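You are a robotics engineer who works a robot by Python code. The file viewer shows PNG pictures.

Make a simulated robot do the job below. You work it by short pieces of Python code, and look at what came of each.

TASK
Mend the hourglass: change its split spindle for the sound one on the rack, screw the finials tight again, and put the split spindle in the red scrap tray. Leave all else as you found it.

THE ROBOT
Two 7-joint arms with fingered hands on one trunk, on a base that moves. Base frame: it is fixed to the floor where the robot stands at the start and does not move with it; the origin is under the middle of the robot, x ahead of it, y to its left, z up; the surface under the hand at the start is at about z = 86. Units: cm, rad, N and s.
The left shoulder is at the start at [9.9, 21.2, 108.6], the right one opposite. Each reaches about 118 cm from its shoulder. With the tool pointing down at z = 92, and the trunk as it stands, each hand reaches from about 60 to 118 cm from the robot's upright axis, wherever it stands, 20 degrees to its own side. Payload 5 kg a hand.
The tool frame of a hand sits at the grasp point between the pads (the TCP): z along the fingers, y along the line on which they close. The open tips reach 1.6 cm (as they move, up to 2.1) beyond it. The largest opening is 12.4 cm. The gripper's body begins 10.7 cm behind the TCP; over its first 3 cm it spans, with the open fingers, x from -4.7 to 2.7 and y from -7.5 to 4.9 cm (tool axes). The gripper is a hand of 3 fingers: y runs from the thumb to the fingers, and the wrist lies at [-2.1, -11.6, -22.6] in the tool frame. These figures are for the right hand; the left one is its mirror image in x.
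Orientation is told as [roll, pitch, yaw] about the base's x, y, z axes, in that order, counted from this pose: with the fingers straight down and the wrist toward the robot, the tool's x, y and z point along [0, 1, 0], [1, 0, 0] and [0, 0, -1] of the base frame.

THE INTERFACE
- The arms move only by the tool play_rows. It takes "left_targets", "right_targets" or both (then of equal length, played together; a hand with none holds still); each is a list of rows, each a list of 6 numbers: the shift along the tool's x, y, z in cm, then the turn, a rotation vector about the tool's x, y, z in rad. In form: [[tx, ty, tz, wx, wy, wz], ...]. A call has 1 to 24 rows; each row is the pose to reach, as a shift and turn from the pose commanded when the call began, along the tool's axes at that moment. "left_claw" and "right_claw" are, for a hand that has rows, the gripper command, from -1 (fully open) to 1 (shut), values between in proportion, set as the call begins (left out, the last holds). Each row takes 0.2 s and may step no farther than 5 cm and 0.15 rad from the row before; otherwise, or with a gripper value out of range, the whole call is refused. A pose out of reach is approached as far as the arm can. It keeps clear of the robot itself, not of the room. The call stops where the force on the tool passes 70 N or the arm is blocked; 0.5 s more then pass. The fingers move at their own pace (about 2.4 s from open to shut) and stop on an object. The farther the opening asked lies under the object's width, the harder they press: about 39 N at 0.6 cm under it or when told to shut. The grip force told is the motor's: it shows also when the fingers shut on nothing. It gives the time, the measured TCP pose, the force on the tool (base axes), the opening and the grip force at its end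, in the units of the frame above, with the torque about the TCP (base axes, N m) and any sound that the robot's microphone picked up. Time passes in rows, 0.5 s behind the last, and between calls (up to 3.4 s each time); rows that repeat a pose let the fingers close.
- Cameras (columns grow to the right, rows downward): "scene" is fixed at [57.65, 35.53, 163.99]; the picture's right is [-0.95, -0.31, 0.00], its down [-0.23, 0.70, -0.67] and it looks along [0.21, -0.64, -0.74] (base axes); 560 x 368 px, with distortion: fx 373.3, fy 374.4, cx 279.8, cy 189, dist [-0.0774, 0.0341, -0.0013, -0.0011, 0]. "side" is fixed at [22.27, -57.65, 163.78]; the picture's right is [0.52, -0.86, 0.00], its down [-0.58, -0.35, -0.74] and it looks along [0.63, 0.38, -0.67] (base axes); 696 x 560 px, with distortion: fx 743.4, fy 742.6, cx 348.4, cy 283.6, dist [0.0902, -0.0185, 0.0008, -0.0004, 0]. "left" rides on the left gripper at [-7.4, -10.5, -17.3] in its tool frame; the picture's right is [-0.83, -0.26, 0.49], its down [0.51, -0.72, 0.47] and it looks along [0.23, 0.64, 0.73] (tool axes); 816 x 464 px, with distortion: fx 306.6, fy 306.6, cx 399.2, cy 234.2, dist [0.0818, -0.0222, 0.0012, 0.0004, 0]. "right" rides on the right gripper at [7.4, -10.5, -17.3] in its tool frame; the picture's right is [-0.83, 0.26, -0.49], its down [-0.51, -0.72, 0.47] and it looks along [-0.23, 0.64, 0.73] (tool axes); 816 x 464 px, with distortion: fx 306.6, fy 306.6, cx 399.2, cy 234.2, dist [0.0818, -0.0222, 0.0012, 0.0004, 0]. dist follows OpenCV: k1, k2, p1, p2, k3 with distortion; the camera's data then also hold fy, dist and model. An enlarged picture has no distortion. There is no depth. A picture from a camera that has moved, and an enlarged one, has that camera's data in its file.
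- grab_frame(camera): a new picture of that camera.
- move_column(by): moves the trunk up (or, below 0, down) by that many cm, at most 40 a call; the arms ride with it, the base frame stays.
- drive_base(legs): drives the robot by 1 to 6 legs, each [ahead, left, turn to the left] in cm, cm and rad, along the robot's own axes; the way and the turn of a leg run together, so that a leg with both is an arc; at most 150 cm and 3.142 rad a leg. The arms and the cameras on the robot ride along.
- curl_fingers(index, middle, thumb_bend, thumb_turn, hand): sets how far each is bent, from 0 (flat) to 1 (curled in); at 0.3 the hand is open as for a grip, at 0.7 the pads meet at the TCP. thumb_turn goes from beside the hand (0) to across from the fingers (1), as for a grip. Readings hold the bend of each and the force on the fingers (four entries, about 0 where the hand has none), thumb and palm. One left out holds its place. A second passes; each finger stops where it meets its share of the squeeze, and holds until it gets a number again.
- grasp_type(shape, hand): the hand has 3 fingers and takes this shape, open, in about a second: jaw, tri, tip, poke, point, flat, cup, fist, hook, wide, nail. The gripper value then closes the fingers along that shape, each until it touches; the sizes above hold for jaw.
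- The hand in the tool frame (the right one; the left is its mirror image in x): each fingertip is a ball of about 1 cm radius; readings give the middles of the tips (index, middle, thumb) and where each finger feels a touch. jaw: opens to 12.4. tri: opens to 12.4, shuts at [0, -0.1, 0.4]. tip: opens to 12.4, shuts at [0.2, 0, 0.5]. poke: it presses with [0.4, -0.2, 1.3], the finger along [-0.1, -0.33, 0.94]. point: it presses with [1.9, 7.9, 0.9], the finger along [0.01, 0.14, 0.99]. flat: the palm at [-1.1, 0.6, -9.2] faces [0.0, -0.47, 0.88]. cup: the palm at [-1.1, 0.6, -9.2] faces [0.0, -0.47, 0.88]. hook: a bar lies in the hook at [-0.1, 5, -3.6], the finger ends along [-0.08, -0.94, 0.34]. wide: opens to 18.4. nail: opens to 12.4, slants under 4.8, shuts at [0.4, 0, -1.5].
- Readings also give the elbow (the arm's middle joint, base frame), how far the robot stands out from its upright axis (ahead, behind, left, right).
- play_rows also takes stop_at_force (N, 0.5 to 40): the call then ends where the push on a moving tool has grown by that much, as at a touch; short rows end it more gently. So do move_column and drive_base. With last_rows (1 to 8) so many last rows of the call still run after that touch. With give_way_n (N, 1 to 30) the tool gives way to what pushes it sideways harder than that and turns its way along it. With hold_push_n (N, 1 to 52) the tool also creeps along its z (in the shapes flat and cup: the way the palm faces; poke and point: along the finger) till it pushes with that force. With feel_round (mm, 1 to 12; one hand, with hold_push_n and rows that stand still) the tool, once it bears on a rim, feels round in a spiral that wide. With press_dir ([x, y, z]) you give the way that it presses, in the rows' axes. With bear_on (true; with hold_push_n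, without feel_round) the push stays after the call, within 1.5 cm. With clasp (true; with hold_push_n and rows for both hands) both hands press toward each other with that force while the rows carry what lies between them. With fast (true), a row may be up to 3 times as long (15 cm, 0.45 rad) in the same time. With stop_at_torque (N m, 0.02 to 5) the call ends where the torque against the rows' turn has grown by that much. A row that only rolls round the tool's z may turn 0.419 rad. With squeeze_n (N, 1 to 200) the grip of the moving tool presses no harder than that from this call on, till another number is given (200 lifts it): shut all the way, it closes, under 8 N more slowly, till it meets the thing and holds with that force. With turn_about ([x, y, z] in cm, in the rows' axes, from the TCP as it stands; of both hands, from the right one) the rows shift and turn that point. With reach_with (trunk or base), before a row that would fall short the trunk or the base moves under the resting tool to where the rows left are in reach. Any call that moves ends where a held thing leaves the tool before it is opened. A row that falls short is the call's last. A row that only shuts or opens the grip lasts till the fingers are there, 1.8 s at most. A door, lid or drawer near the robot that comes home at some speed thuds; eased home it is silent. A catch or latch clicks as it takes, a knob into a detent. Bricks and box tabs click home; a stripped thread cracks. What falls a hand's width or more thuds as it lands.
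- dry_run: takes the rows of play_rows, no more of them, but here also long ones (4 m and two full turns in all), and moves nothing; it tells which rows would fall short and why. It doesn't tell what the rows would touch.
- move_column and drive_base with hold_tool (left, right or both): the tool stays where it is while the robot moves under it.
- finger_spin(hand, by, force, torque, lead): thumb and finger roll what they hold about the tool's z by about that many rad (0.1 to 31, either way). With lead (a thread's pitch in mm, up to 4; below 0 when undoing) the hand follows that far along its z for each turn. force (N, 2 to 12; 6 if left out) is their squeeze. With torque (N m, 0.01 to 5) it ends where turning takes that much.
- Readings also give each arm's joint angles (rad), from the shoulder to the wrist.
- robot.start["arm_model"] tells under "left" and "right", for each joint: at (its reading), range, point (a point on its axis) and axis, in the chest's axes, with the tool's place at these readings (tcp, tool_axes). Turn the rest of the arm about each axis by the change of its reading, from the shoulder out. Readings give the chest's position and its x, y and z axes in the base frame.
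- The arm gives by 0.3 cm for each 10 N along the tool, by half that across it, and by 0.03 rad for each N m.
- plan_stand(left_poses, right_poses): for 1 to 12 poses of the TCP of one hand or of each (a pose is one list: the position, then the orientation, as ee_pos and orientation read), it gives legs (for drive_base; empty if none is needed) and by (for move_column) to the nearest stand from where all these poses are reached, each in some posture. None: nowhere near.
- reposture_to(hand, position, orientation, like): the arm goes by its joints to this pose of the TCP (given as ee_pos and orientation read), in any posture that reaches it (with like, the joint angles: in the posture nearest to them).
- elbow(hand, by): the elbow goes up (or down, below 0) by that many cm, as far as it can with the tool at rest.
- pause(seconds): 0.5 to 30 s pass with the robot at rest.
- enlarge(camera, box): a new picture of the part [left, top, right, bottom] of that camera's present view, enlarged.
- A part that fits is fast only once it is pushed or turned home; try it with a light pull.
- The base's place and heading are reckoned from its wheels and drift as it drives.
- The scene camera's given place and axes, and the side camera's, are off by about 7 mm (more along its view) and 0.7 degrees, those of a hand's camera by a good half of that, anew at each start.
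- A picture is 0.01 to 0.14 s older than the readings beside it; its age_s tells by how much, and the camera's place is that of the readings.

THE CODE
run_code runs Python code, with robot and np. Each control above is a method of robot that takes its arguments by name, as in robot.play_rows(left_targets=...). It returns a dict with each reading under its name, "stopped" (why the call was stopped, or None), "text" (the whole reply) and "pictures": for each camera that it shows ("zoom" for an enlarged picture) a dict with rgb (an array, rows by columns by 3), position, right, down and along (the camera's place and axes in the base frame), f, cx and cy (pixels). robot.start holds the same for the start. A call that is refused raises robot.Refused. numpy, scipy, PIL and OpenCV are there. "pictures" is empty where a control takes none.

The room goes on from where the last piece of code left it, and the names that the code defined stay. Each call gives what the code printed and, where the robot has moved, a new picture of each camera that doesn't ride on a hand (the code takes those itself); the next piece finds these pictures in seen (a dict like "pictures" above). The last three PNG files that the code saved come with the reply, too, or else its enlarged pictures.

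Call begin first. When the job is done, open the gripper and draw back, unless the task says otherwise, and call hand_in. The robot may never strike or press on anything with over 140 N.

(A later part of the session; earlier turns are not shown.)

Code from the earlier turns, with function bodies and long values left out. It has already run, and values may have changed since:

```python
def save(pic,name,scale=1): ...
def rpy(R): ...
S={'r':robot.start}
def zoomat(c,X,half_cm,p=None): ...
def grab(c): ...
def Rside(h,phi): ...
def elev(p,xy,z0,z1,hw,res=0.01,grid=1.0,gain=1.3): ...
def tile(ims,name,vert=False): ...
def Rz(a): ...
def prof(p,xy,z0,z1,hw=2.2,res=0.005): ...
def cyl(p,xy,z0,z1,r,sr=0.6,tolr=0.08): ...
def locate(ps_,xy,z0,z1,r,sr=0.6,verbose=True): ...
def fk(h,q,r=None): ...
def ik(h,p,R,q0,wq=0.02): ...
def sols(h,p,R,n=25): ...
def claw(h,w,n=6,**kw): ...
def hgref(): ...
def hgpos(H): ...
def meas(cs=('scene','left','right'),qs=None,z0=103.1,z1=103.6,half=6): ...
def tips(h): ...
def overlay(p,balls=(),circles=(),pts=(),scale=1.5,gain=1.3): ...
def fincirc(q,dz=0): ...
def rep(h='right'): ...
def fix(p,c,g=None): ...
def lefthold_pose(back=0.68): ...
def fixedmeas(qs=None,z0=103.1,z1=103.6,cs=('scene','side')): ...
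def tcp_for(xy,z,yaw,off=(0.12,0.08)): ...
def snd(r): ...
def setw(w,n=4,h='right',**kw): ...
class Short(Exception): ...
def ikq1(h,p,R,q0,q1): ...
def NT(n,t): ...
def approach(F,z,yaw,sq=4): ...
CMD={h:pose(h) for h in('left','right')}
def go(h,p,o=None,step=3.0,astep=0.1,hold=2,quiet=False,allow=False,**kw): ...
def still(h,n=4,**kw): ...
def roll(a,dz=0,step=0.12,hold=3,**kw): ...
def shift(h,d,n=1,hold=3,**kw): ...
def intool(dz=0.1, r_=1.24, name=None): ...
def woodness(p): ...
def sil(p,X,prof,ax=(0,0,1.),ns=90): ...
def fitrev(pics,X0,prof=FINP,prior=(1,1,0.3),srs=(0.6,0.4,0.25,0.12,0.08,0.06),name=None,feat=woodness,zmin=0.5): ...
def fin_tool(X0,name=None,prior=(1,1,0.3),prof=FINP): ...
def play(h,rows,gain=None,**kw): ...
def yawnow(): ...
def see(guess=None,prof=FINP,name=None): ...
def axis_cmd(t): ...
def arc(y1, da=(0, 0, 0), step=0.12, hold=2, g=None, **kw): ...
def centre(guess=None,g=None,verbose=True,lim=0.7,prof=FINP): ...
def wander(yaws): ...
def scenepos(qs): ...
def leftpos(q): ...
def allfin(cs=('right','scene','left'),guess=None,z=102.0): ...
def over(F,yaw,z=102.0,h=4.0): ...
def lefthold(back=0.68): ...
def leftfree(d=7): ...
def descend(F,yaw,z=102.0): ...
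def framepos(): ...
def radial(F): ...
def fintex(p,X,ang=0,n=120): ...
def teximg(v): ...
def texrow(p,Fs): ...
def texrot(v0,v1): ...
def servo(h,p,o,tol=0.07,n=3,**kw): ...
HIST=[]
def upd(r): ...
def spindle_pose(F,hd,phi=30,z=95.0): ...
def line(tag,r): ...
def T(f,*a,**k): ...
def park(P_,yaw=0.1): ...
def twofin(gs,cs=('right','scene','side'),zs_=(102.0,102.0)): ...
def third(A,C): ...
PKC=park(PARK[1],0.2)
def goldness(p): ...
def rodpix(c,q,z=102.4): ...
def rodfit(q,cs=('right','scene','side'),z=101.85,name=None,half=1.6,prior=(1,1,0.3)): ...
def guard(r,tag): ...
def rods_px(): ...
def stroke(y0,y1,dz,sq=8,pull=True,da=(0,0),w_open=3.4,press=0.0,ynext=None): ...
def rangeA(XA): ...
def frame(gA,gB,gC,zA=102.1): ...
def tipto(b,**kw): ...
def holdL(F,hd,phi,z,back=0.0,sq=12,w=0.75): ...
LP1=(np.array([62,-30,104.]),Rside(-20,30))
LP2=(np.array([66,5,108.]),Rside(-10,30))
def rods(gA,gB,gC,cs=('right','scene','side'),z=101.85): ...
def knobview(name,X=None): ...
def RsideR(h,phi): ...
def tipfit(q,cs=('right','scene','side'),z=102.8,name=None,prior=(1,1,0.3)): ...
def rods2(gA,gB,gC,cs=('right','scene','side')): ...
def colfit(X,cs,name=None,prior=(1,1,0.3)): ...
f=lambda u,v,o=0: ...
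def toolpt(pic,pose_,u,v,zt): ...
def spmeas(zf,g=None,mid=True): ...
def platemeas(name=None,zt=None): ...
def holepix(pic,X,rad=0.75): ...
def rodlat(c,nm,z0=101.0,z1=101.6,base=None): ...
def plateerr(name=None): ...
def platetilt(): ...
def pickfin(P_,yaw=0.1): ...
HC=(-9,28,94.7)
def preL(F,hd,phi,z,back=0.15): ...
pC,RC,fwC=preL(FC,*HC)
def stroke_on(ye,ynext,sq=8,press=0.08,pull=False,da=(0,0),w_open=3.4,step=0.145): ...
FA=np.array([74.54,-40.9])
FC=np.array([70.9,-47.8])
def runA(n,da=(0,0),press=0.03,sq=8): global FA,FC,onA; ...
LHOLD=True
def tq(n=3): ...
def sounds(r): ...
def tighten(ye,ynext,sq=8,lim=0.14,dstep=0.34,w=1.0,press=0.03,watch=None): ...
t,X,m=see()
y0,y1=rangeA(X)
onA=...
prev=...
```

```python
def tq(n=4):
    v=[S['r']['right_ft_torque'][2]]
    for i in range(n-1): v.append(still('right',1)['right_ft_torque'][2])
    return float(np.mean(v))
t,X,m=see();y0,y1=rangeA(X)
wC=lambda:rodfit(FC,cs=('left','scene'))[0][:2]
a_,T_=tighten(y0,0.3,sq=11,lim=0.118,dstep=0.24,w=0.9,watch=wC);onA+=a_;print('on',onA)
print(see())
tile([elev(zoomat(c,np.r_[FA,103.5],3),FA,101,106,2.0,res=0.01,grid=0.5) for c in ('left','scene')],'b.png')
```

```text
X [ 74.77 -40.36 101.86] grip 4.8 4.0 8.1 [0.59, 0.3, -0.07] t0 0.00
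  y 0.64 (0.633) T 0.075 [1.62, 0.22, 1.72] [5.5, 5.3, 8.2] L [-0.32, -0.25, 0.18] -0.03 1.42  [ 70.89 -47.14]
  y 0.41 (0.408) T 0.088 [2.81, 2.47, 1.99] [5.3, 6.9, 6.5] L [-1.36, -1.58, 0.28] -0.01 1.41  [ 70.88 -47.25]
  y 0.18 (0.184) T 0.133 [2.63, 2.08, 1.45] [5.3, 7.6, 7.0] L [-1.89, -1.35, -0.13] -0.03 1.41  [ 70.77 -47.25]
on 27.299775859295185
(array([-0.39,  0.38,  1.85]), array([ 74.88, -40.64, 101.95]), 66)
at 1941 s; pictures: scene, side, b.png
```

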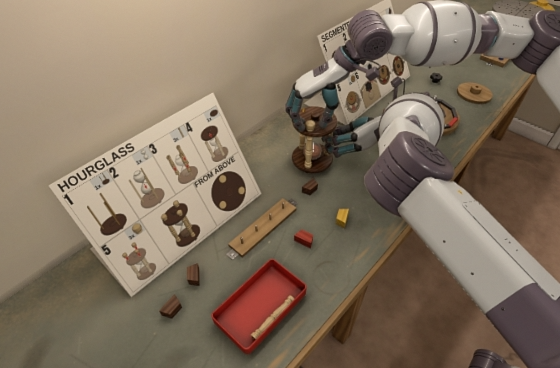

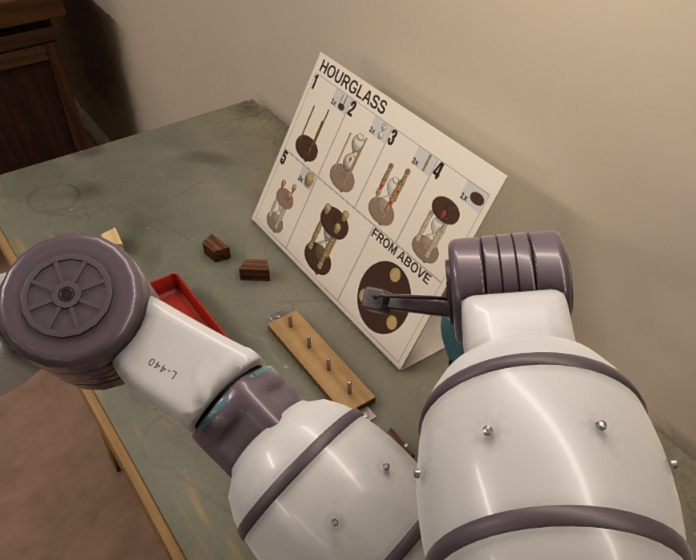

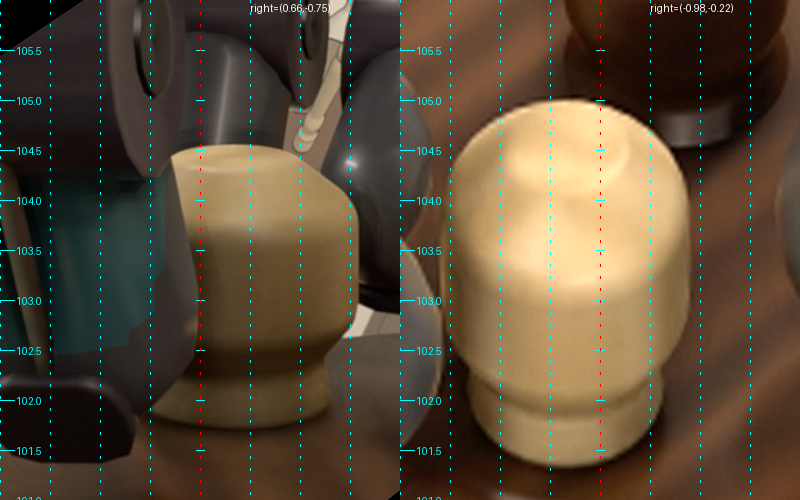

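```python
centre();shift('right',[0,0,6],n=6,hold=1,stop_at_force=2.5)
def releaseL(fw):
    global LHOLD
    LHOLD=False;setw(1.4,3,'left');r=setw(2.8,5,'left');print('L open',r['left_finger forces'],r['left_mean force'])
    p,R=CMD['left'];go('left',p-6*fw,R,step=1.0,stop_at_force=4,quiet=True);go('left',*LP1,quiet=True);go('left',*LP2)
releaseL(fwC)
go('right',[68,-58,114],[0,0,0.7],quiet=True)
FA=np.array([74.85,-40.55]);FA,FB,FC,KN=frame(FA,third(FA,FC),FC,zA=101.9)
pickfin(PKC)
def rangeC(X):
    d=KN-np.array(X[:2]);kd=np.arctan2(d[1],d[0]);return max(kd-2.42,-1.7),kd-1.05
y0,y1=rangeC(FC);print(y0,y1)
go('right',over(FC,y1,102.85,5),[0,0,y1],step=2)
print(see(name='a.png'),S['r']['right_joint angles'])
save(grab('right'),'c.png')
```

```text
seen [-0.39  0.38  1.85] [ 74.87 -40.64 101.95] 66
L open [0.0, 0.0, 0.0, 0.0, 0.0, 0.1] [-0.03, -0.07, 0.07]
left t 1955.2 pos [66.02, 4.98, 107.94] ori [-1.044, 0.001, 1.401] F [-0.2, 0.1, 0.0] T [0.03, 0.01, -0.03] w 2.76 gf 0.0 ff [0.0, 0.0, 0.1, 0.1, 0.1, 0.0] stop None
[ 75.11 -40.52 101.91] 88
frame [ 74.98 -45.14] 58.61981680595404 [7.99, 7.97, 8.0]
 seen [0.27 0.26 4.29] [ 49.67 -40.32  86.09] 56
 seen [-0.19  0.18  1.93] [ 49.75 -40.48  86.21] 62
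grip e [ 0.03 -0.09 -0.02] z 87.95 yaw 0.099 mF [0.06, 0.06, -0.01] Tz -0.01 w 1.91 ff [2.7, 1.1, 3.9] | L [-0.12, 0.07, 0.0] 2.76 
(array([-0.08,  0.14,  1.91]), array([ 49.68, -40.64,  87.48]), 46)
right t 1972.4 pos [49.23, -40.82, 109.81] ori [0.002, 0.002, 0.099] F [0.3, 1.4, -1.0] T [0.0, -0.02, 0.01] w 1.81 gf 4.8 ff [3.5, 1.0, 0.1, 0.1, 4.4, 0.0] stop None
-1.7 -0.5490500788867736
right t 1975.5 pos [70.81, -47.18, 109.76] ori [-0.001, 0.001, -0.551] F [0.9, 0.5, 0.1] T [-0.04, -0.06, 0.0] w 1.75 gf 5.4 ff [3.3, 1.2, 0.0, 0.0, 3.9, 0.0] stop None
(array([-0.05,  0.27,  1.9 ]), array([ 71.01, -47.36, 107.86]), 42) [2.505, 0.873, -1.58, 1.765, 1.241, -1.497, 1.131]
at 1975 s; pictures: scene, side, a.png, c.png
```

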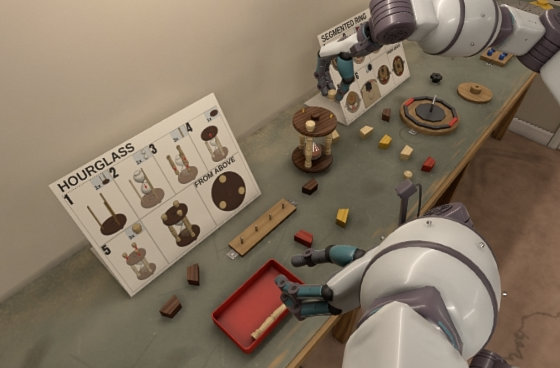

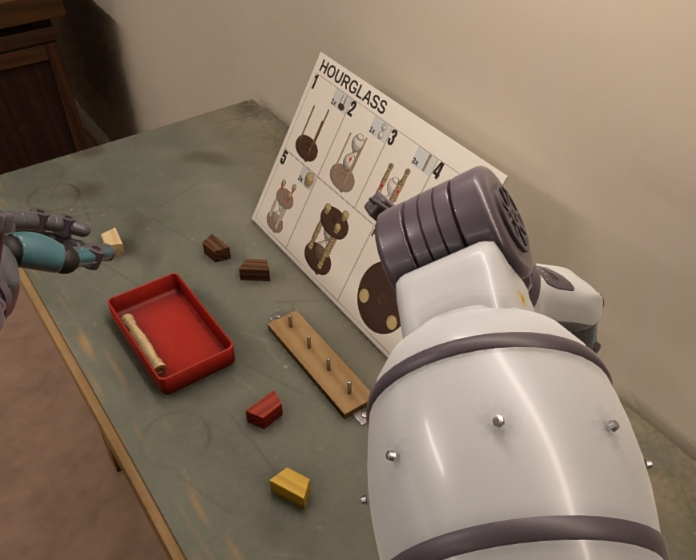

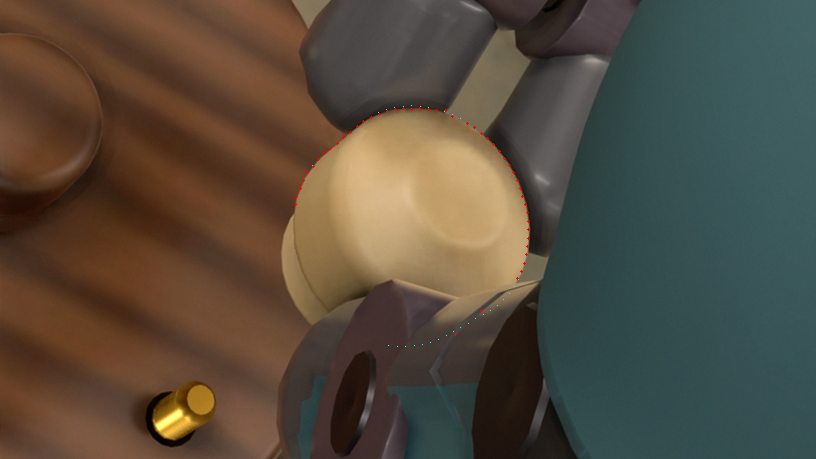

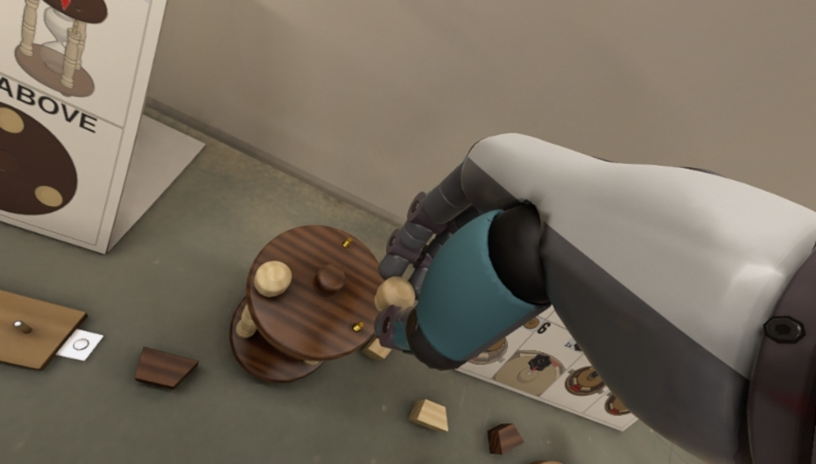

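```python
HA=(-58,30,95.0)
go('left',*LP1,quiet=True);setw(2.7,2,'left')
go('left',[68,-30,99],Rside(-45,30),quiet=True)
pA,RA,fwA=preL(FA,*HA,back=0.1)
XL=locate([zoomat(c,np.r_[FA,96],4) for c in ('left','scene')],FA,95.3,96.0,0.95,sr=0.6);print(XL,FA)
pA,RA=spindle_pose(FA,*HA);pA=pA-0.1*fwA
go('left',pA,RA,step=0.6,stop_at_force=3,quiet=True);servo('left',pA,RA);print(S['r']['left_finger forces'],S['r']['left_joint angles'])
go('right',over(FC,y1,102.85,2.2),[0,0,y1],step=1.5,hold=3)
t,X,n=see(name='a.png');print(t,X,n)
Rr=rodfit(FC,cs=('right',),prior=(1,1,0.02));print(Rr)
tile([elev(zoomat(c,np.r_[FC,104.5],4),FC,101,108,2.2,res=0.01,grid=0.5) for c in ('left','scene','right')],'b.png');save(grab('left'),'c.png')
```

```text
left servo err [-0.11 -0.03 -0.04] [-1.053, 0.002, 0.557] [0.19, 0.05, -0.37]
[ 75.03 -40.44] off [-0.04  0.06] r [0.97 0.96] q [2.93 3.27] res [ 0. -0.]
[ 75.03 -40.44] [ 75.11 -40.52]
left servo err [-0.13  0.11  0.02] [-1.051, 0.002, 0.556] [0.34, -0.19, 0.07]
[0.1, 0.0, 0.1, 0.0, 0.1, 0.0] [2.532, 0.175, -2.119, 1.854, -2.567, 1.318, 0.155]
right t 1992.8 pos [70.67, -47.29, 107.02] ori [-0.001, -0.001, -0.551] F [-0.8, 0.9, 1.0] T [0.02, -0.02, -0.02] w 1.76 gf 5.8 ff [3.2, 1.1, 0.1, 0.0, 3.8, 0.1] stop None
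[0.24 0.19 1.88] [ 70.95 -47.19 105.14] 46
(array([ 70.75, -47.36, 101.85]), 34)
at 1993 s; pictures: scene, side, a.png, b.png, c.png
```

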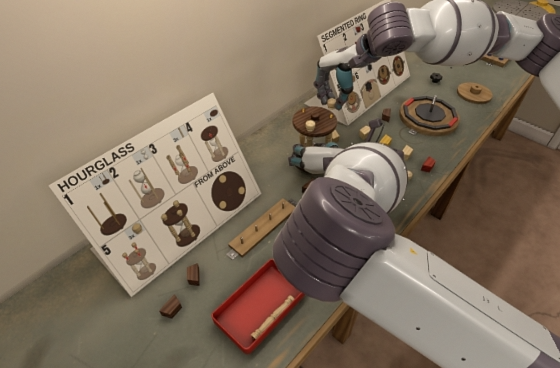

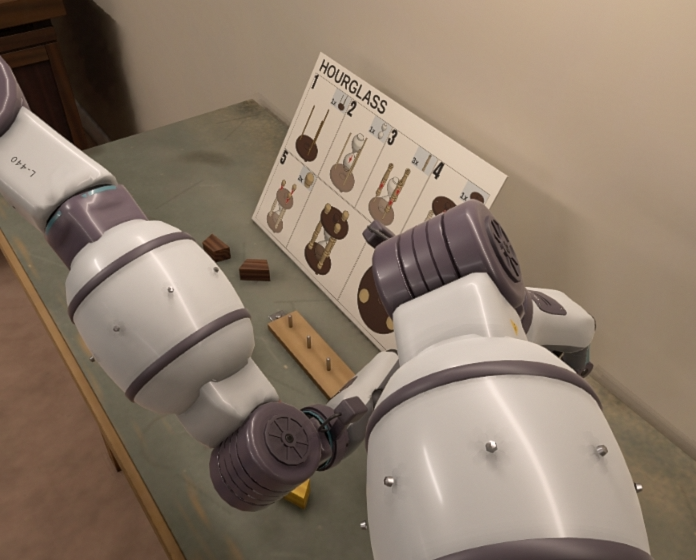

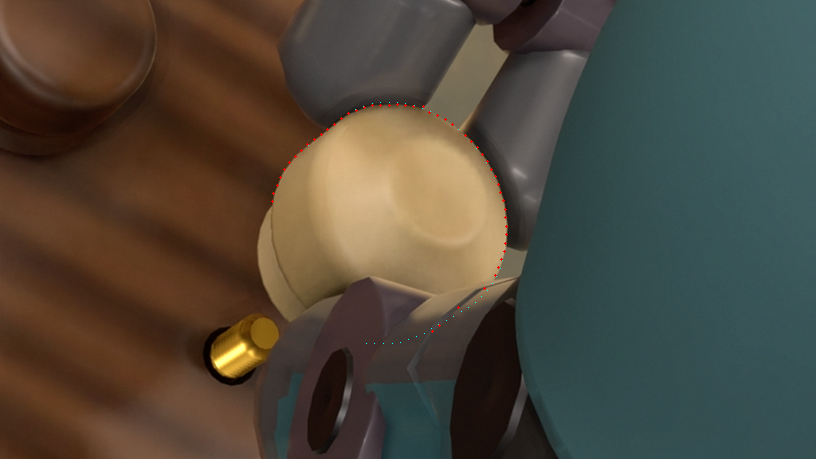

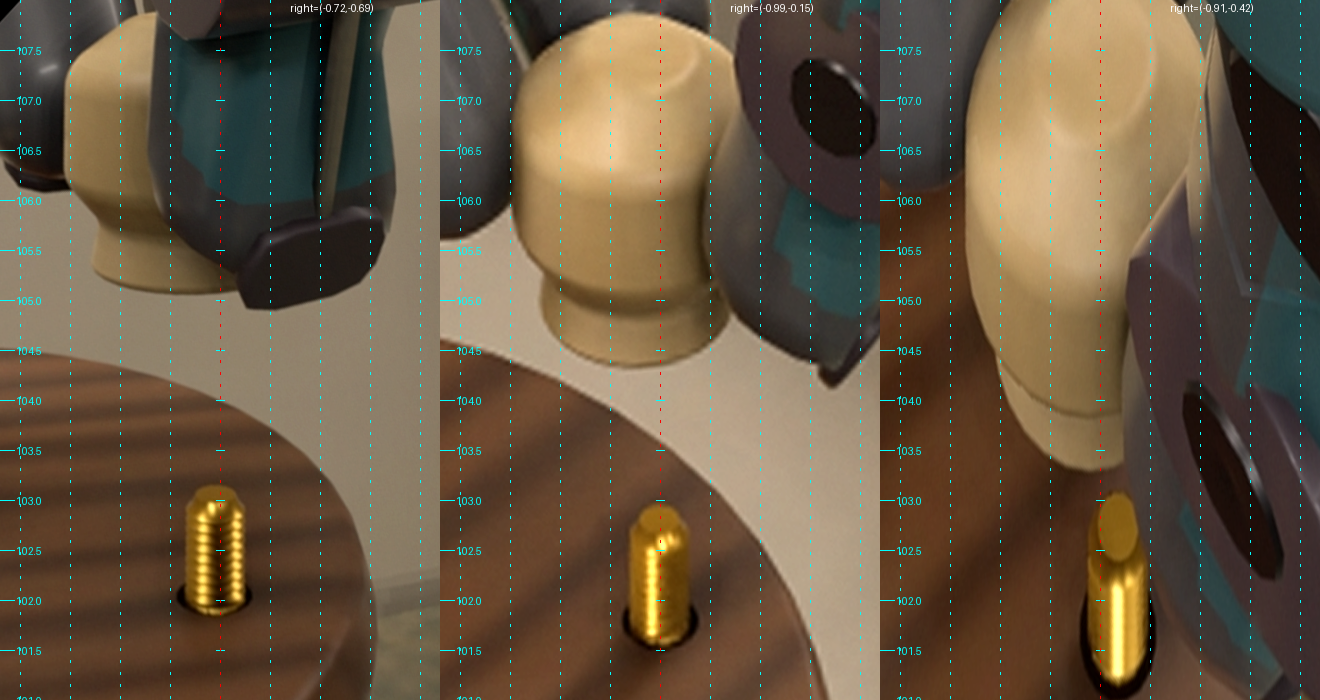

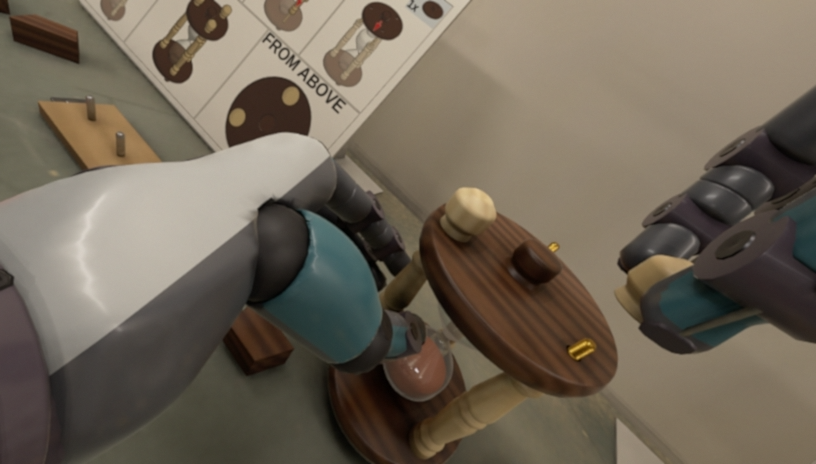

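```python
def seat(Rxy):
    t,X,n=see()
    shift('right',np.r_[Rxy-X[:2],103.45-X[2]],n=3,hold=3)
    for it in range(2):
        t,X,n=see();print(t,X,n)
        if np.linalg.norm(X[:2]-Rxy)<0.1: break
        shift('right',np.r_[0.8*(Rxy-X[:2]),0],hold=3)
    for k in range(11):
        r=shift('right',[0,0,-0.15],hold=3);line('dn',r)
        if r['right_mean force'][2]>1.0: break
    t,X,n=see();print(t,X,n);return X
X=seat(Rr[0][:2])
tile([elev(zoomat(c,np.r_[FC,103.5],3),FC,101,106,2.0,res=0.01,grid=0.5) for c in ('left','scene')],'b.png')
if X[2]<102.55:
    r=arc(y0,(0,0,-0.02),step=0.1,hold=3);line('turn',r);onC=y1-y0
    for k in range(3):
        r=shift('right',[0,0,0.15],hold=4);line('pull',r)
        if r['right_mean force'][2]<-1.1: break
    shift('right',[0,0,-0.15*k-0.05],hold=2)
    tile([elev(zoomat(c,np.r_[FC,103.5],3),FC,101,106,2.0,res=0.01,grid=0.5) for c in ('left','scene')],'c.png')
```

```text
[0.   0.29 1.84] [ 70.89 -47.62 103.38] 43
[0.11 0.33 1.87] [ 70.63 -47.32 103.29] 43
dn e [-0.05 -0.07  0.01] z 105.12 yaw -0.551 mF [0.09, 0.07, -0.09] Tz 0.02 w 1.75 ff [3.2, 1.1, 3.7] | L [0.18, -0.31, 0.17] 2.69 
dn e [ 0.08 -0.12 -0.01] z 104.95 yaw -0.551 mF [-0.42, 0.18, -0.02] Tz -0.01 w 1.75 ff [3.4, 0.8, 3.9] | L [0.24, 0.1, -0.04] 2.69 
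dn e [ 0.1  -0.04 -0.04] z 104.77 yaw -0.551 mF [-0.11, -0.26, 0.14] Tz 0.0 w 1.75 ff [3.4, 0.8, 3.8] | L [0.02, 0.03, -0.05] 2.69 
dn e [0.15 0.05 0.07] z 104.73 yaw -0.551 mF [-0.12, -0.05, -0.2] Tz -0.02 w 1.76 ff [3.4, 0.9, 3.8] | L [0.06, -0.34, -0.02] 2.69 
dn e [0.19 0.02 0.05] z 104.56 yaw -0.551 mF [0.57, 0.27, 1.31] Tz 0.03 w 1.76 ff [3.2, 1.4, 3.9] | L [-0.21, -0.1, -0.15] 2.69 
[-0.1   0.1   1.87] [ 70.76 -47.35 102.69] 44
at 2000 s; pictures: scene, side, b.png
```

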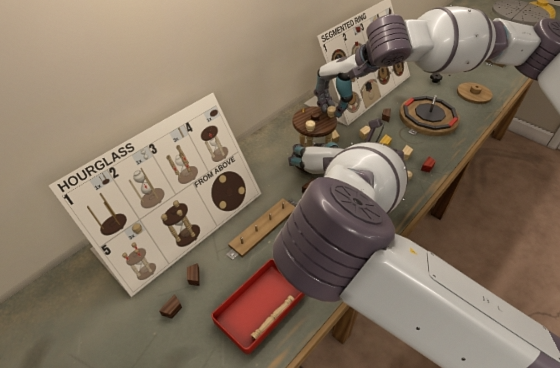

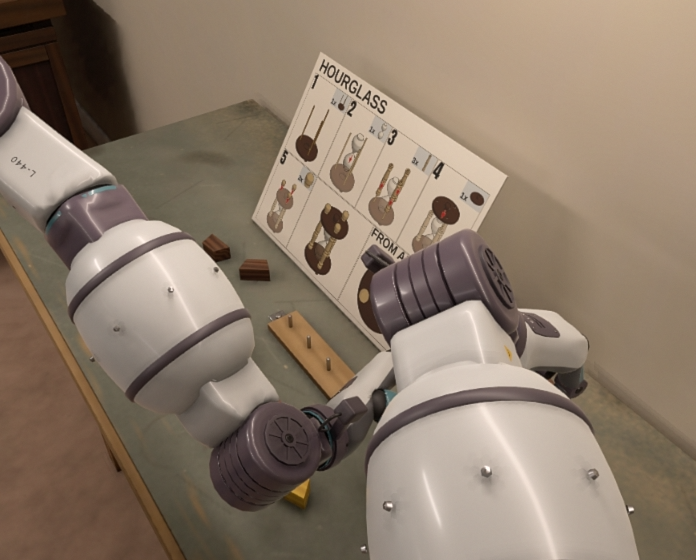

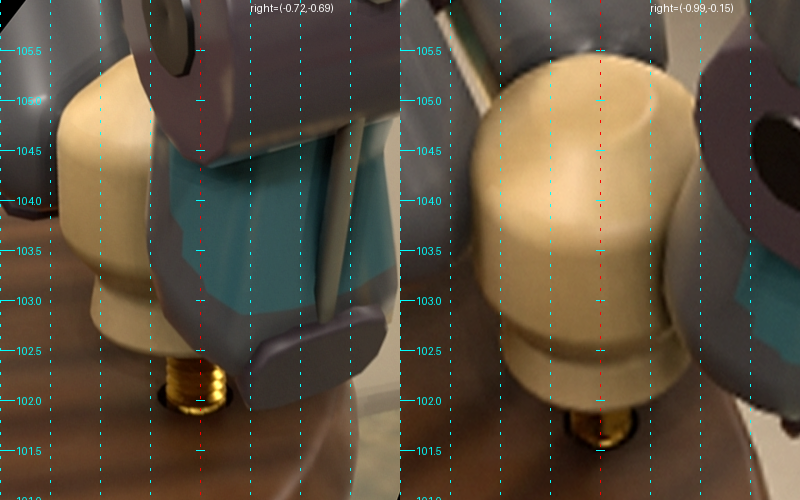

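```python
r=shift('right',[-0.05,-0.1,0.05],hold=3);line('side',r)
for k in range(5):
    r=shift('right',[0,0,-0.12],hold=3);line('dn',r)
    if r['right_mean force'][2]>1.3: break
t,X,n=see();print(t,X,n)
tile([elev(zoomat(c,np.r_[FC,103.5],3),FC,101,106,2.0,res=0.01,grid=0.5) for c in ('left','scene')],'b.png')
```

```text
side e [0.23 0.12 0.02] z 104.58 yaw -0.551 mF [-0.01, -0.44, 0.65] Tz 0.0 w 1.76 ff [3.2, 1.4, 3.7] | L [-0.28, -0.03, -0.27] 2.69 
dn e [0.08 0.18 0.01] z 104.45 yaw -0.551 mF [0.26, -0.27, -0.04] Tz -0.02 w 1.74 ff [3.2, 1.3, 3.9] | L [-0.15, -0.38, -0.4] 2.69 
dn e [ 0.02  0.15 -0.02] z 104.3 yaw -0.551 mF [0.72, -0.43, 0.23] Tz -0.05 w 1.74 ff [3.6, 1.3, 3.6] | L [-0.07, -0.01, 0.29] 2.69 
dn e [0.03 0.15 0.1 ] z 104.3 yaw -0.551 mF [0.71, -0.44, -0.22] Tz -0.02 w 1.74 ff [3.6, 1.2, 3.8] | L [0.07, -0.1, 0.04] 2.69 
dn e [-0.11  0.13  0.07] z 104.15 yaw -0.551 mF [0.05, -0.32, 1.67] Tz 0.01 w 1.74 ff [3.7, 1.1, 4.0] | L [-0.08, 0.08, -0.46] 2.69 
[0.06 0.37 1.92] [ 70.73 -47.35 102.23] 48
at 2005 s; pictures: scene, side, b.png
```

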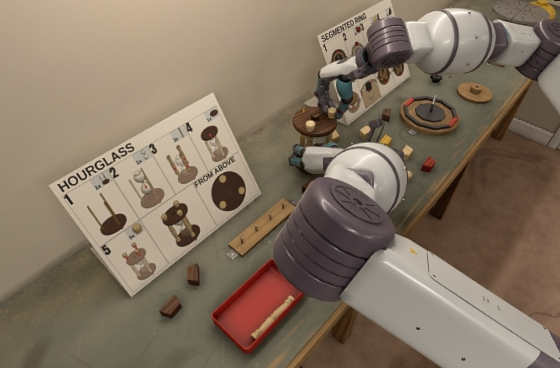

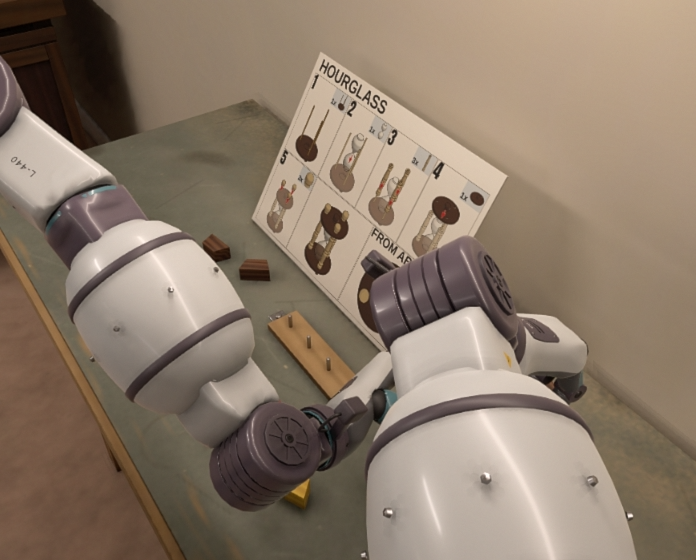

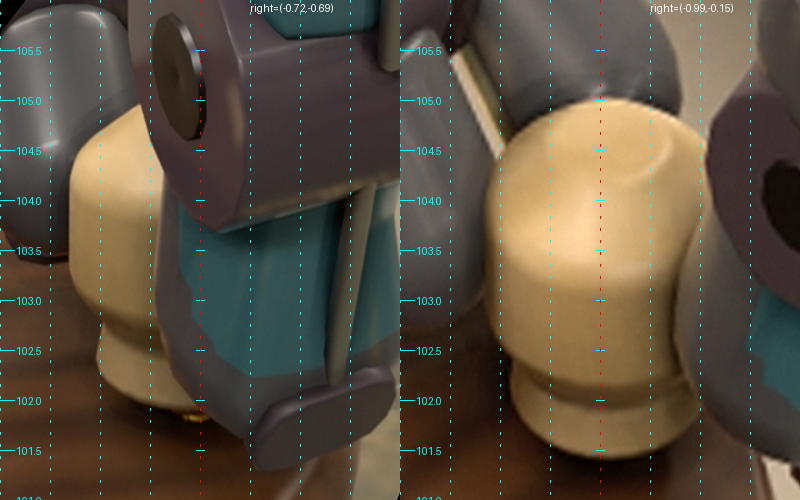

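```python
r=arc(y0,(0,0,-0.02),step=0.1,hold=3);line('turn',r);onC=y1-y0
held=False
for k in range(4):
    r=shift('right',[0,0,0.15],hold=4);line('pull',r)
    if r['right_mean force'][2]<-1.1: held=True;break
shift('right',[0,0,-0.15*k-0.03],hold=2)
def finA(): return fitrev([zoomat(c,np.r_[FA,103.2],3) for c in ('left','scene')],np.r_[FA,101.9])[0]
def runC(n,da=(0,0),press=0.03,sq=8):
    global onC,FA,FC,FB,KN
    for k in range(n):
        t,X,m=see();FC=X[:2];FB=third(FA,FC);KN=(FA+FB+FC)/3;y0,y1=rangeC(X)
        a_,X,res,tz=stroke_on(y0,y1,press=press,da=da,sq=sq);onC+=a_
        A_=finA();print('  on',round(onC,1),'A',A_,S['r']['left_finger forces']);mv=np.linalg.norm(A_[:2]-FA);FA=A_[:2]
        if abs(tz)>0.085 or mv>0.5: print('torque/move');break
if held:
    setw(3.4,3);arc(y1,step=0.145);runC(4)
save(grab('left'),'c.png')
```

```text
turn e [-0.06  0.01  0.09] z 104.15 yaw -1.696 mF [-0.54, -0.54, -0.78] Tz -0.03 w 1.75 ff [3.0, 1.7, 2.9] | L [-0.04, -0.01, -0.04] 2.69 
pull e [0.15 0.01 0.03] z 104.24 yaw -1.696 mF [-0.54, -0.05, -0.97] Tz -0.01 w 1.71 ff [2.8, 1.3, 3.5] | L [0.05, -0.26, 0.12] 2.69 
pull e [ 0.13  0.12 -0.05] z 104.31 yaw -1.696 mF [-0.82, 0.13, -1.74] Tz 0.01 w 1.71 ff [2.7, 1.4, 3.6] | L [0.1, 0.15, -0.26] 2.69 
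X [ 70.42 -47.53 102.37] F0 [0.63, 0.07, 0.18] F1 [-1.33, -0.15, 0.93] tz 0.00 L 2.78 [0.22, -0.06, -0.36] 
  on 2.3 A [ 75.05 -40.93 102.07] [0.1, 0.0, 0.0, 0.1, 0.0, 0.1]
X [ 70.26 -47.56 102.28] F0 [0.35, -0.21, 0.12] F1 [-1.32, 0.07, 0.64] tz -0.04 L 2.78 [0.05, -0.25, 0.01] 
  on 3.4 A [ 75.01 -41.01 102.04] [0.1, 0.0, 0.0, 0.0, 0.5, 0.0]
X [ 70.05 -47.56 102.3 ] F0 [0.39, -0.34, 0.18] F1 [-0.94, 0.47, 0.86] tz 0.00 L 2.71 [-0.53, -0.07, -0.15] 
  on 4.5 A [ 75.15 -41.17 102.06] [0.0, 0.0, 0.0, 0.0, 0.2, 0.1]
X [ 70.23 -47.74 102.22] F0 [-0.43, 0.48, 0.01] F1 [-1.67, -0.05, 1.63] tz -0.02 L 2.72 [-0.25, 0.35, 0.22] 
  on 5.5 A [ 75.14 -41.23 102.07] [0.0, 0.1, 0.0, 0.0, 0.3, 0.1]
at 2052 s; pictures: scene, side, c.png
```

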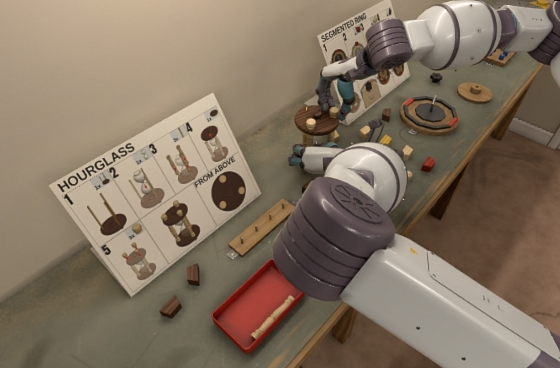

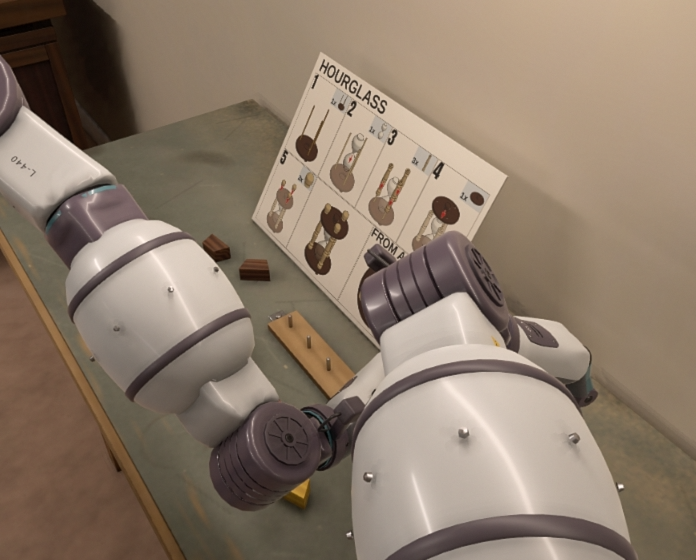

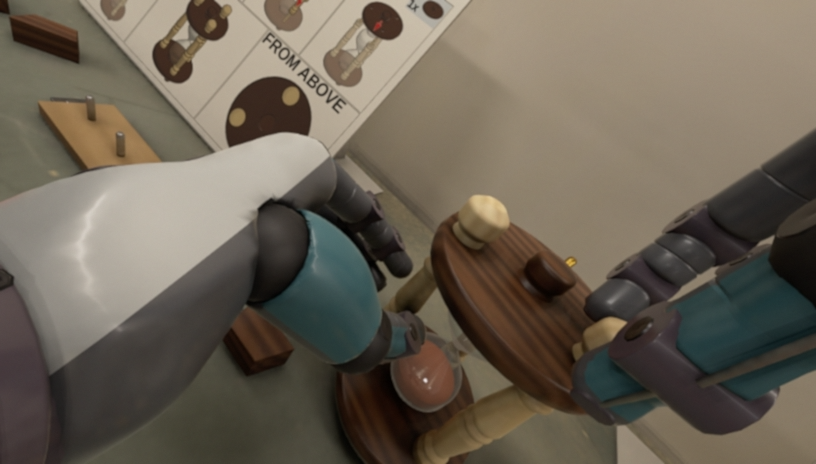

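```python
p,R=CMD['left'];go('left',p-3.0*fwA,R,step=1.0,stop_at_force=4,quiet=True)
def runC(n,da=(0,0),press=0.03,sq=8):
    global onC,FA,FC,FB,KN
    for k in range(n):
        t,X,m=see();FC=X[:2];FB=third(FA,FC);KN=(FA+FB+FC)/3;y0,y1=rangeC(X)
        a_,X,res,tz=stroke_on(y0,y1,press=press,da=da,sq=sq);onC+=a_
        A_=finA();print('  on',round(onC,1),'A',A_,'K',KN,'hd %.0f'%np.degrees(np.arctan2(*(FA-FC)[::-1])));mv=np.linalg.norm(A_[:2]-FA);FA=A_[:2]
        if abs(tz)>0.085 or mv>0.6: print('torque/move');break
runC(6,da=(0.3,0.05))
save(grab('left'),'c.png')
```

```text
X [ 70.2  -47.8  102.26] F0 [-0.62, 0.3, 0.03] F1 [-2.12, -0.42, 2.56] tz 0.04 L 2.7 [-0.04, -0.01, -0.11] 
  on 6.6 A [ 74.92 -41.23 102.05] K [ 74.57 -45.94] hd 53
X [ 70.12 -48.06 102.25] F0 [0.1, -0.16, 0.0] F1 [-1.88, -0.75, 1.8] tz 0.02 L 2.7 [-0.29, -0.33, -0.44] 
  on 7.6 A [ 74.89 -41.54 101.85] K [ 74.49 -46.03] hd 55
X [ 70.24 -48.09 102.16] F0 [-0.56, 0.27, 0.09] F1 [-2.94, -0.2, 4.38] tz 0.03 L 2.7 [0.26, -0.38, -0.08] 
  on 8.7 A [ 74.79 -41.59 101.88] K [ 74.45 -46.15] hd 55
X [ 70.18 -48.28 102.17] F0 [-0.08, 0.3, 0.19] F1 [-1.86, -0.2, 1.06] tz 0.01 L 2.7 [0.39, -0.15, 0.12] 
  on 9.8 A [ 74.69 -41.64 101.87] K [ 74.41 -46.26] hd 55
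X [ 70.05 -48.17 102.2 ] F0 [-0.3, 0.04, 0.19] F1 [-2.44, -0.07, 1.97] tz 0.03 L 2.7 [-0.07, 0.33, 0.4] 
  on 10.9 A [ 74.55 -41.74 101.88] K [ 74.23 -46.23] hd 54
X [ 69.97 -48.43 102.18] F0 [0.54, 0.08, 0.24] F1 [-2.54, -0.78, 2.62] tz 0.02 L 2.7 [-0.25, -0.02, 0.09] 
  on 12.0 A [ 74.78 -41.86 102.01] K [ 74.19 -46.41] hd 56
at 2110 s; pictures: scene, side, c.png
```

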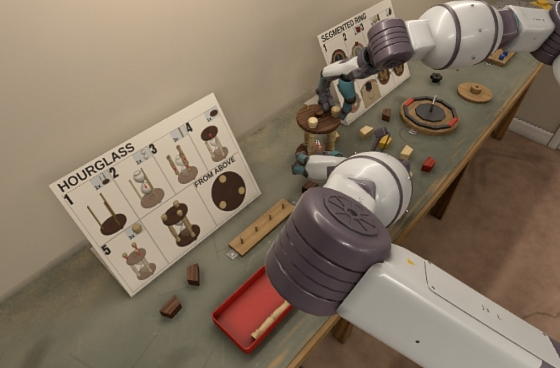

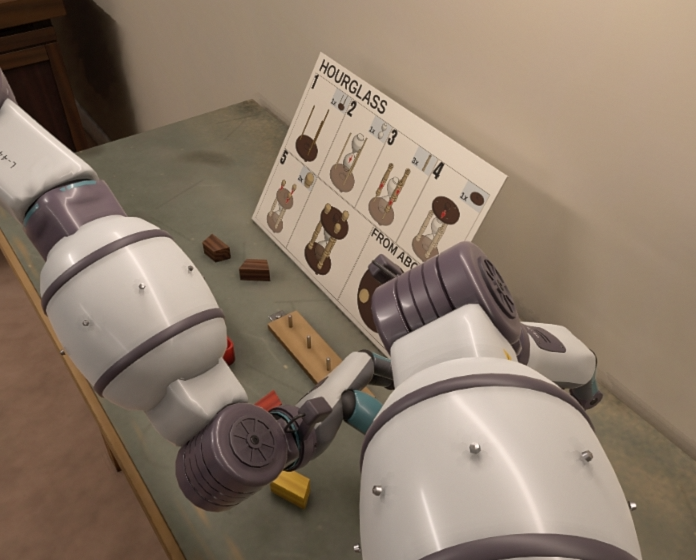

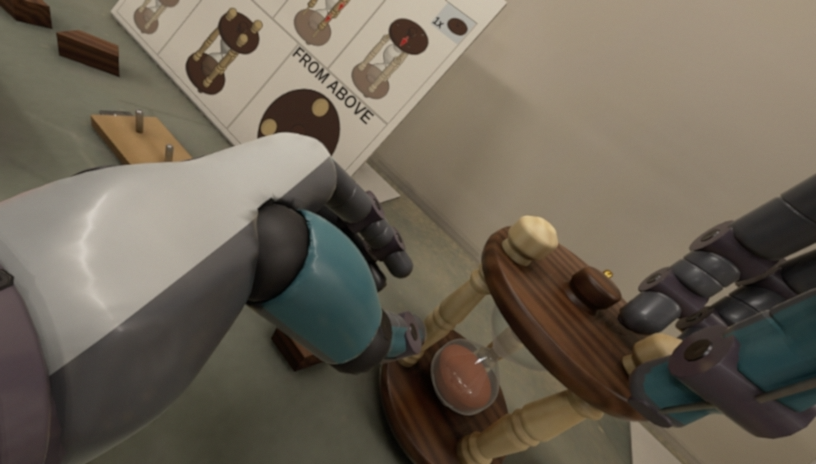

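```python
runC(9,da=(-0.17,-0.02),press=0.0)
save(grab('left'),'c.png')
```

```text
X [ 70.06 -48.56 102.01] F0 [-0.4, 0.09, 0.05] F1 [-1.42, -0.4, 1.92] tz 0.02 L 2.7 [0.14, 0.23, 0.04] 
  on 13.1 A [ 74.66 -41.9  102.03] K [ 74.35 -46.57] hd 55
X [ 69.88 -48.49 102.15] F0 [-0.34, -0.19, 0.02] F1 [-0.94, 0.17, 0.47] tz 0.01 L 2.7 [-0.04, 0.13, -0.19] 
  on 14.1 A [ 74.62 -42.   101.96] K [ 74.17 -46.58] hd 54
X [ 69.59 -48.44 102.24] F0 [-0.07, -0.21, 0.03] F1 [0.44, -0.08, 2.21] tz -0.03 L 2.7 [-0.13, -0.12, 0.24] 
  on 15.2 A [ 74.72 -42.43 101.82] K [ 73.97 -46.68] hd 52
X [ 69.44 -48.64 102.16] F0 [-0.31, 0.37, 0.26] F1 [-0.79, -0.21, 1.18] tz -0.01 L 2.7 [-0.38, 0.12, -0.38] 
  on 16.2 A [ 74.61 -42.42 101.89] K [ 73.88 -47.06] hd 50
X [ 69.32 -48.35 102.05] F0 [0.54, -0.07, 0.37] F1 [-0.65, -0.38, 0.14] tz 0.01 L 2.7 [0.17, -0.07, 0.07] 
  on 17.2 A [ 74.86 -42.84 101.82] K [ 73.68 -46.91] hd 48
X [ 68.93 -48.36 102.08] F0 [-0.08, 0.37, 0.05] F1 [-1.44, -0.58, -0.11] tz 0.01 L 2.7 [0.24, 0.09, -0.18] 
  on 18.2 A [ 74.91 -43.21 101.86] K [ 73.49 -47.31] hd 43
X [ 68.72 -48.51 102.08] F0 [-0.04, 0.24, 0.16] F1 [-1.07, 0.69, 0.14] tz 0.01 L 2.7 [0.49, 0.08, -0.43] 
  on 19.1 A [ 74.63 -43.29 101.86] K [ 73.34 -47.65] hd 41
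X [ 68.5  -48.58 102.1 ] F0 [-0.66, 0.42, -0.14] F1 [0.24, 0.14, -0.07] tz 0.02 L 2.7 [-0.3, 0.25, -0.02] 
  on 19.9 A [ 74.37 -43.42 101.84] K [ 73.09 -47.71] hd 41
X [ 68.33 -48.78 102.03] F0 [-0.32, 0.42, -0.01] F1 [-0.92, 0.12, -0.32] tz -0.02 L 2.7 [0.22, -0.33, -0.24] 
  on 20.8 A [ 73.92 -43.6  101.87] K [ 72.9  -47.85] hd 42
at 2191 s; pictures: scene, side, c.png
```

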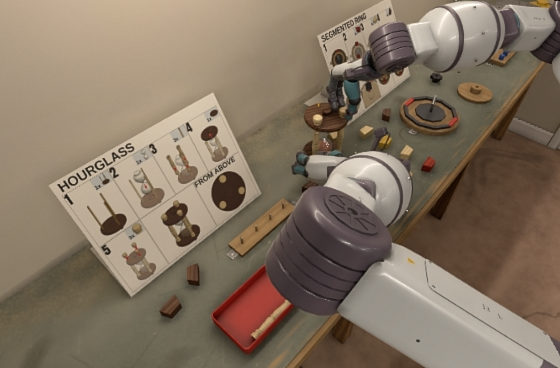

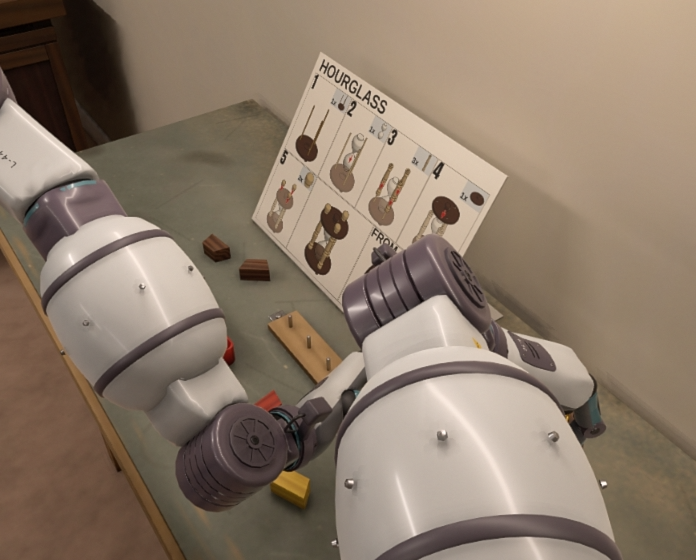

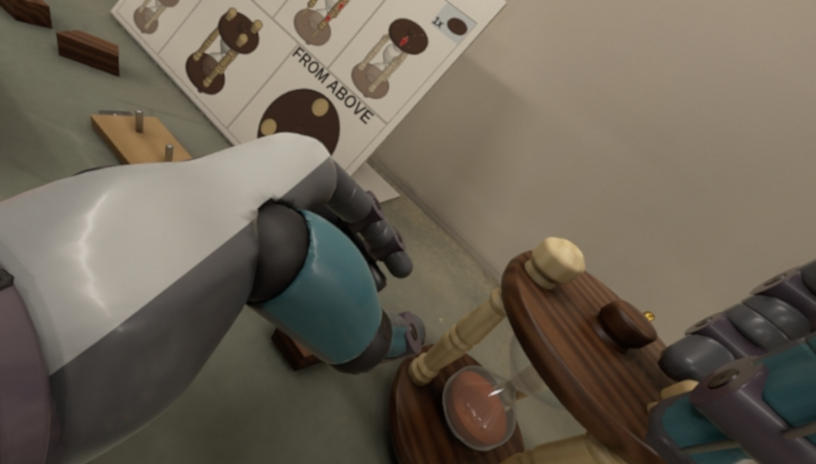

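```python
centre();shift('right',[0,0,6],n=6,hold=1,stop_at_force=2.5)
p,R=CMD['left'];go('left',p-4*fwA+[0,0,1],R,quiet=True);go('left',*LP1,quiet=True);go('left',*LP2,quiet=True)
go('right',[67,-55,112],[0,0,0.0],quiet=True);go('right',[65,-60,114],[0,0,0.7])
FA=np.array([73.95,-43.55]);FC=np.array([68.3,-48.9]);FA,FC=twofin([FA,FC],zs_=(101.85,101.95));FB=rodfit(third(FA,FC))[0][:2];KN=(FA+FB+FC)/3
print(KN,np.degrees(np.arctan2(*(FA-FC)[::-1])),[np.linalg.norm(a_-b_).round(2) for a_,b_ in ((FA,FB),(FB,FC),(FA,FC))])
save(grab('right'),'c.png',1.3);save(zoomat('scene',np.r_[KN,93],14),'b.png',1.5)
```

```text
seen [-0.4   0.07  1.98] [ 67.74 -48.98 102.04] 57
right t 2206.5 pos [64.96, -59.84, 113.83] ori [-0.003, -0.001, 0.696] F [-0.3, -0.7, 0.3] T [0.0, 0.01, 0.0] w 3.43 gf 0.0 ff [0.0, 0.0, 0.1, 0.0, 0.1, 0.0] stop None
[ 73.94 -43.63 101.85] 100
[ 67.95 -48.9  101.95] 86
[ 72.47 -48.03] 41.33640535136259 [np.float64(8.08), np.float64(8.02), np.float64(7.98)]
at 2207 s; pictures: scene, side, c.png, b.png
```

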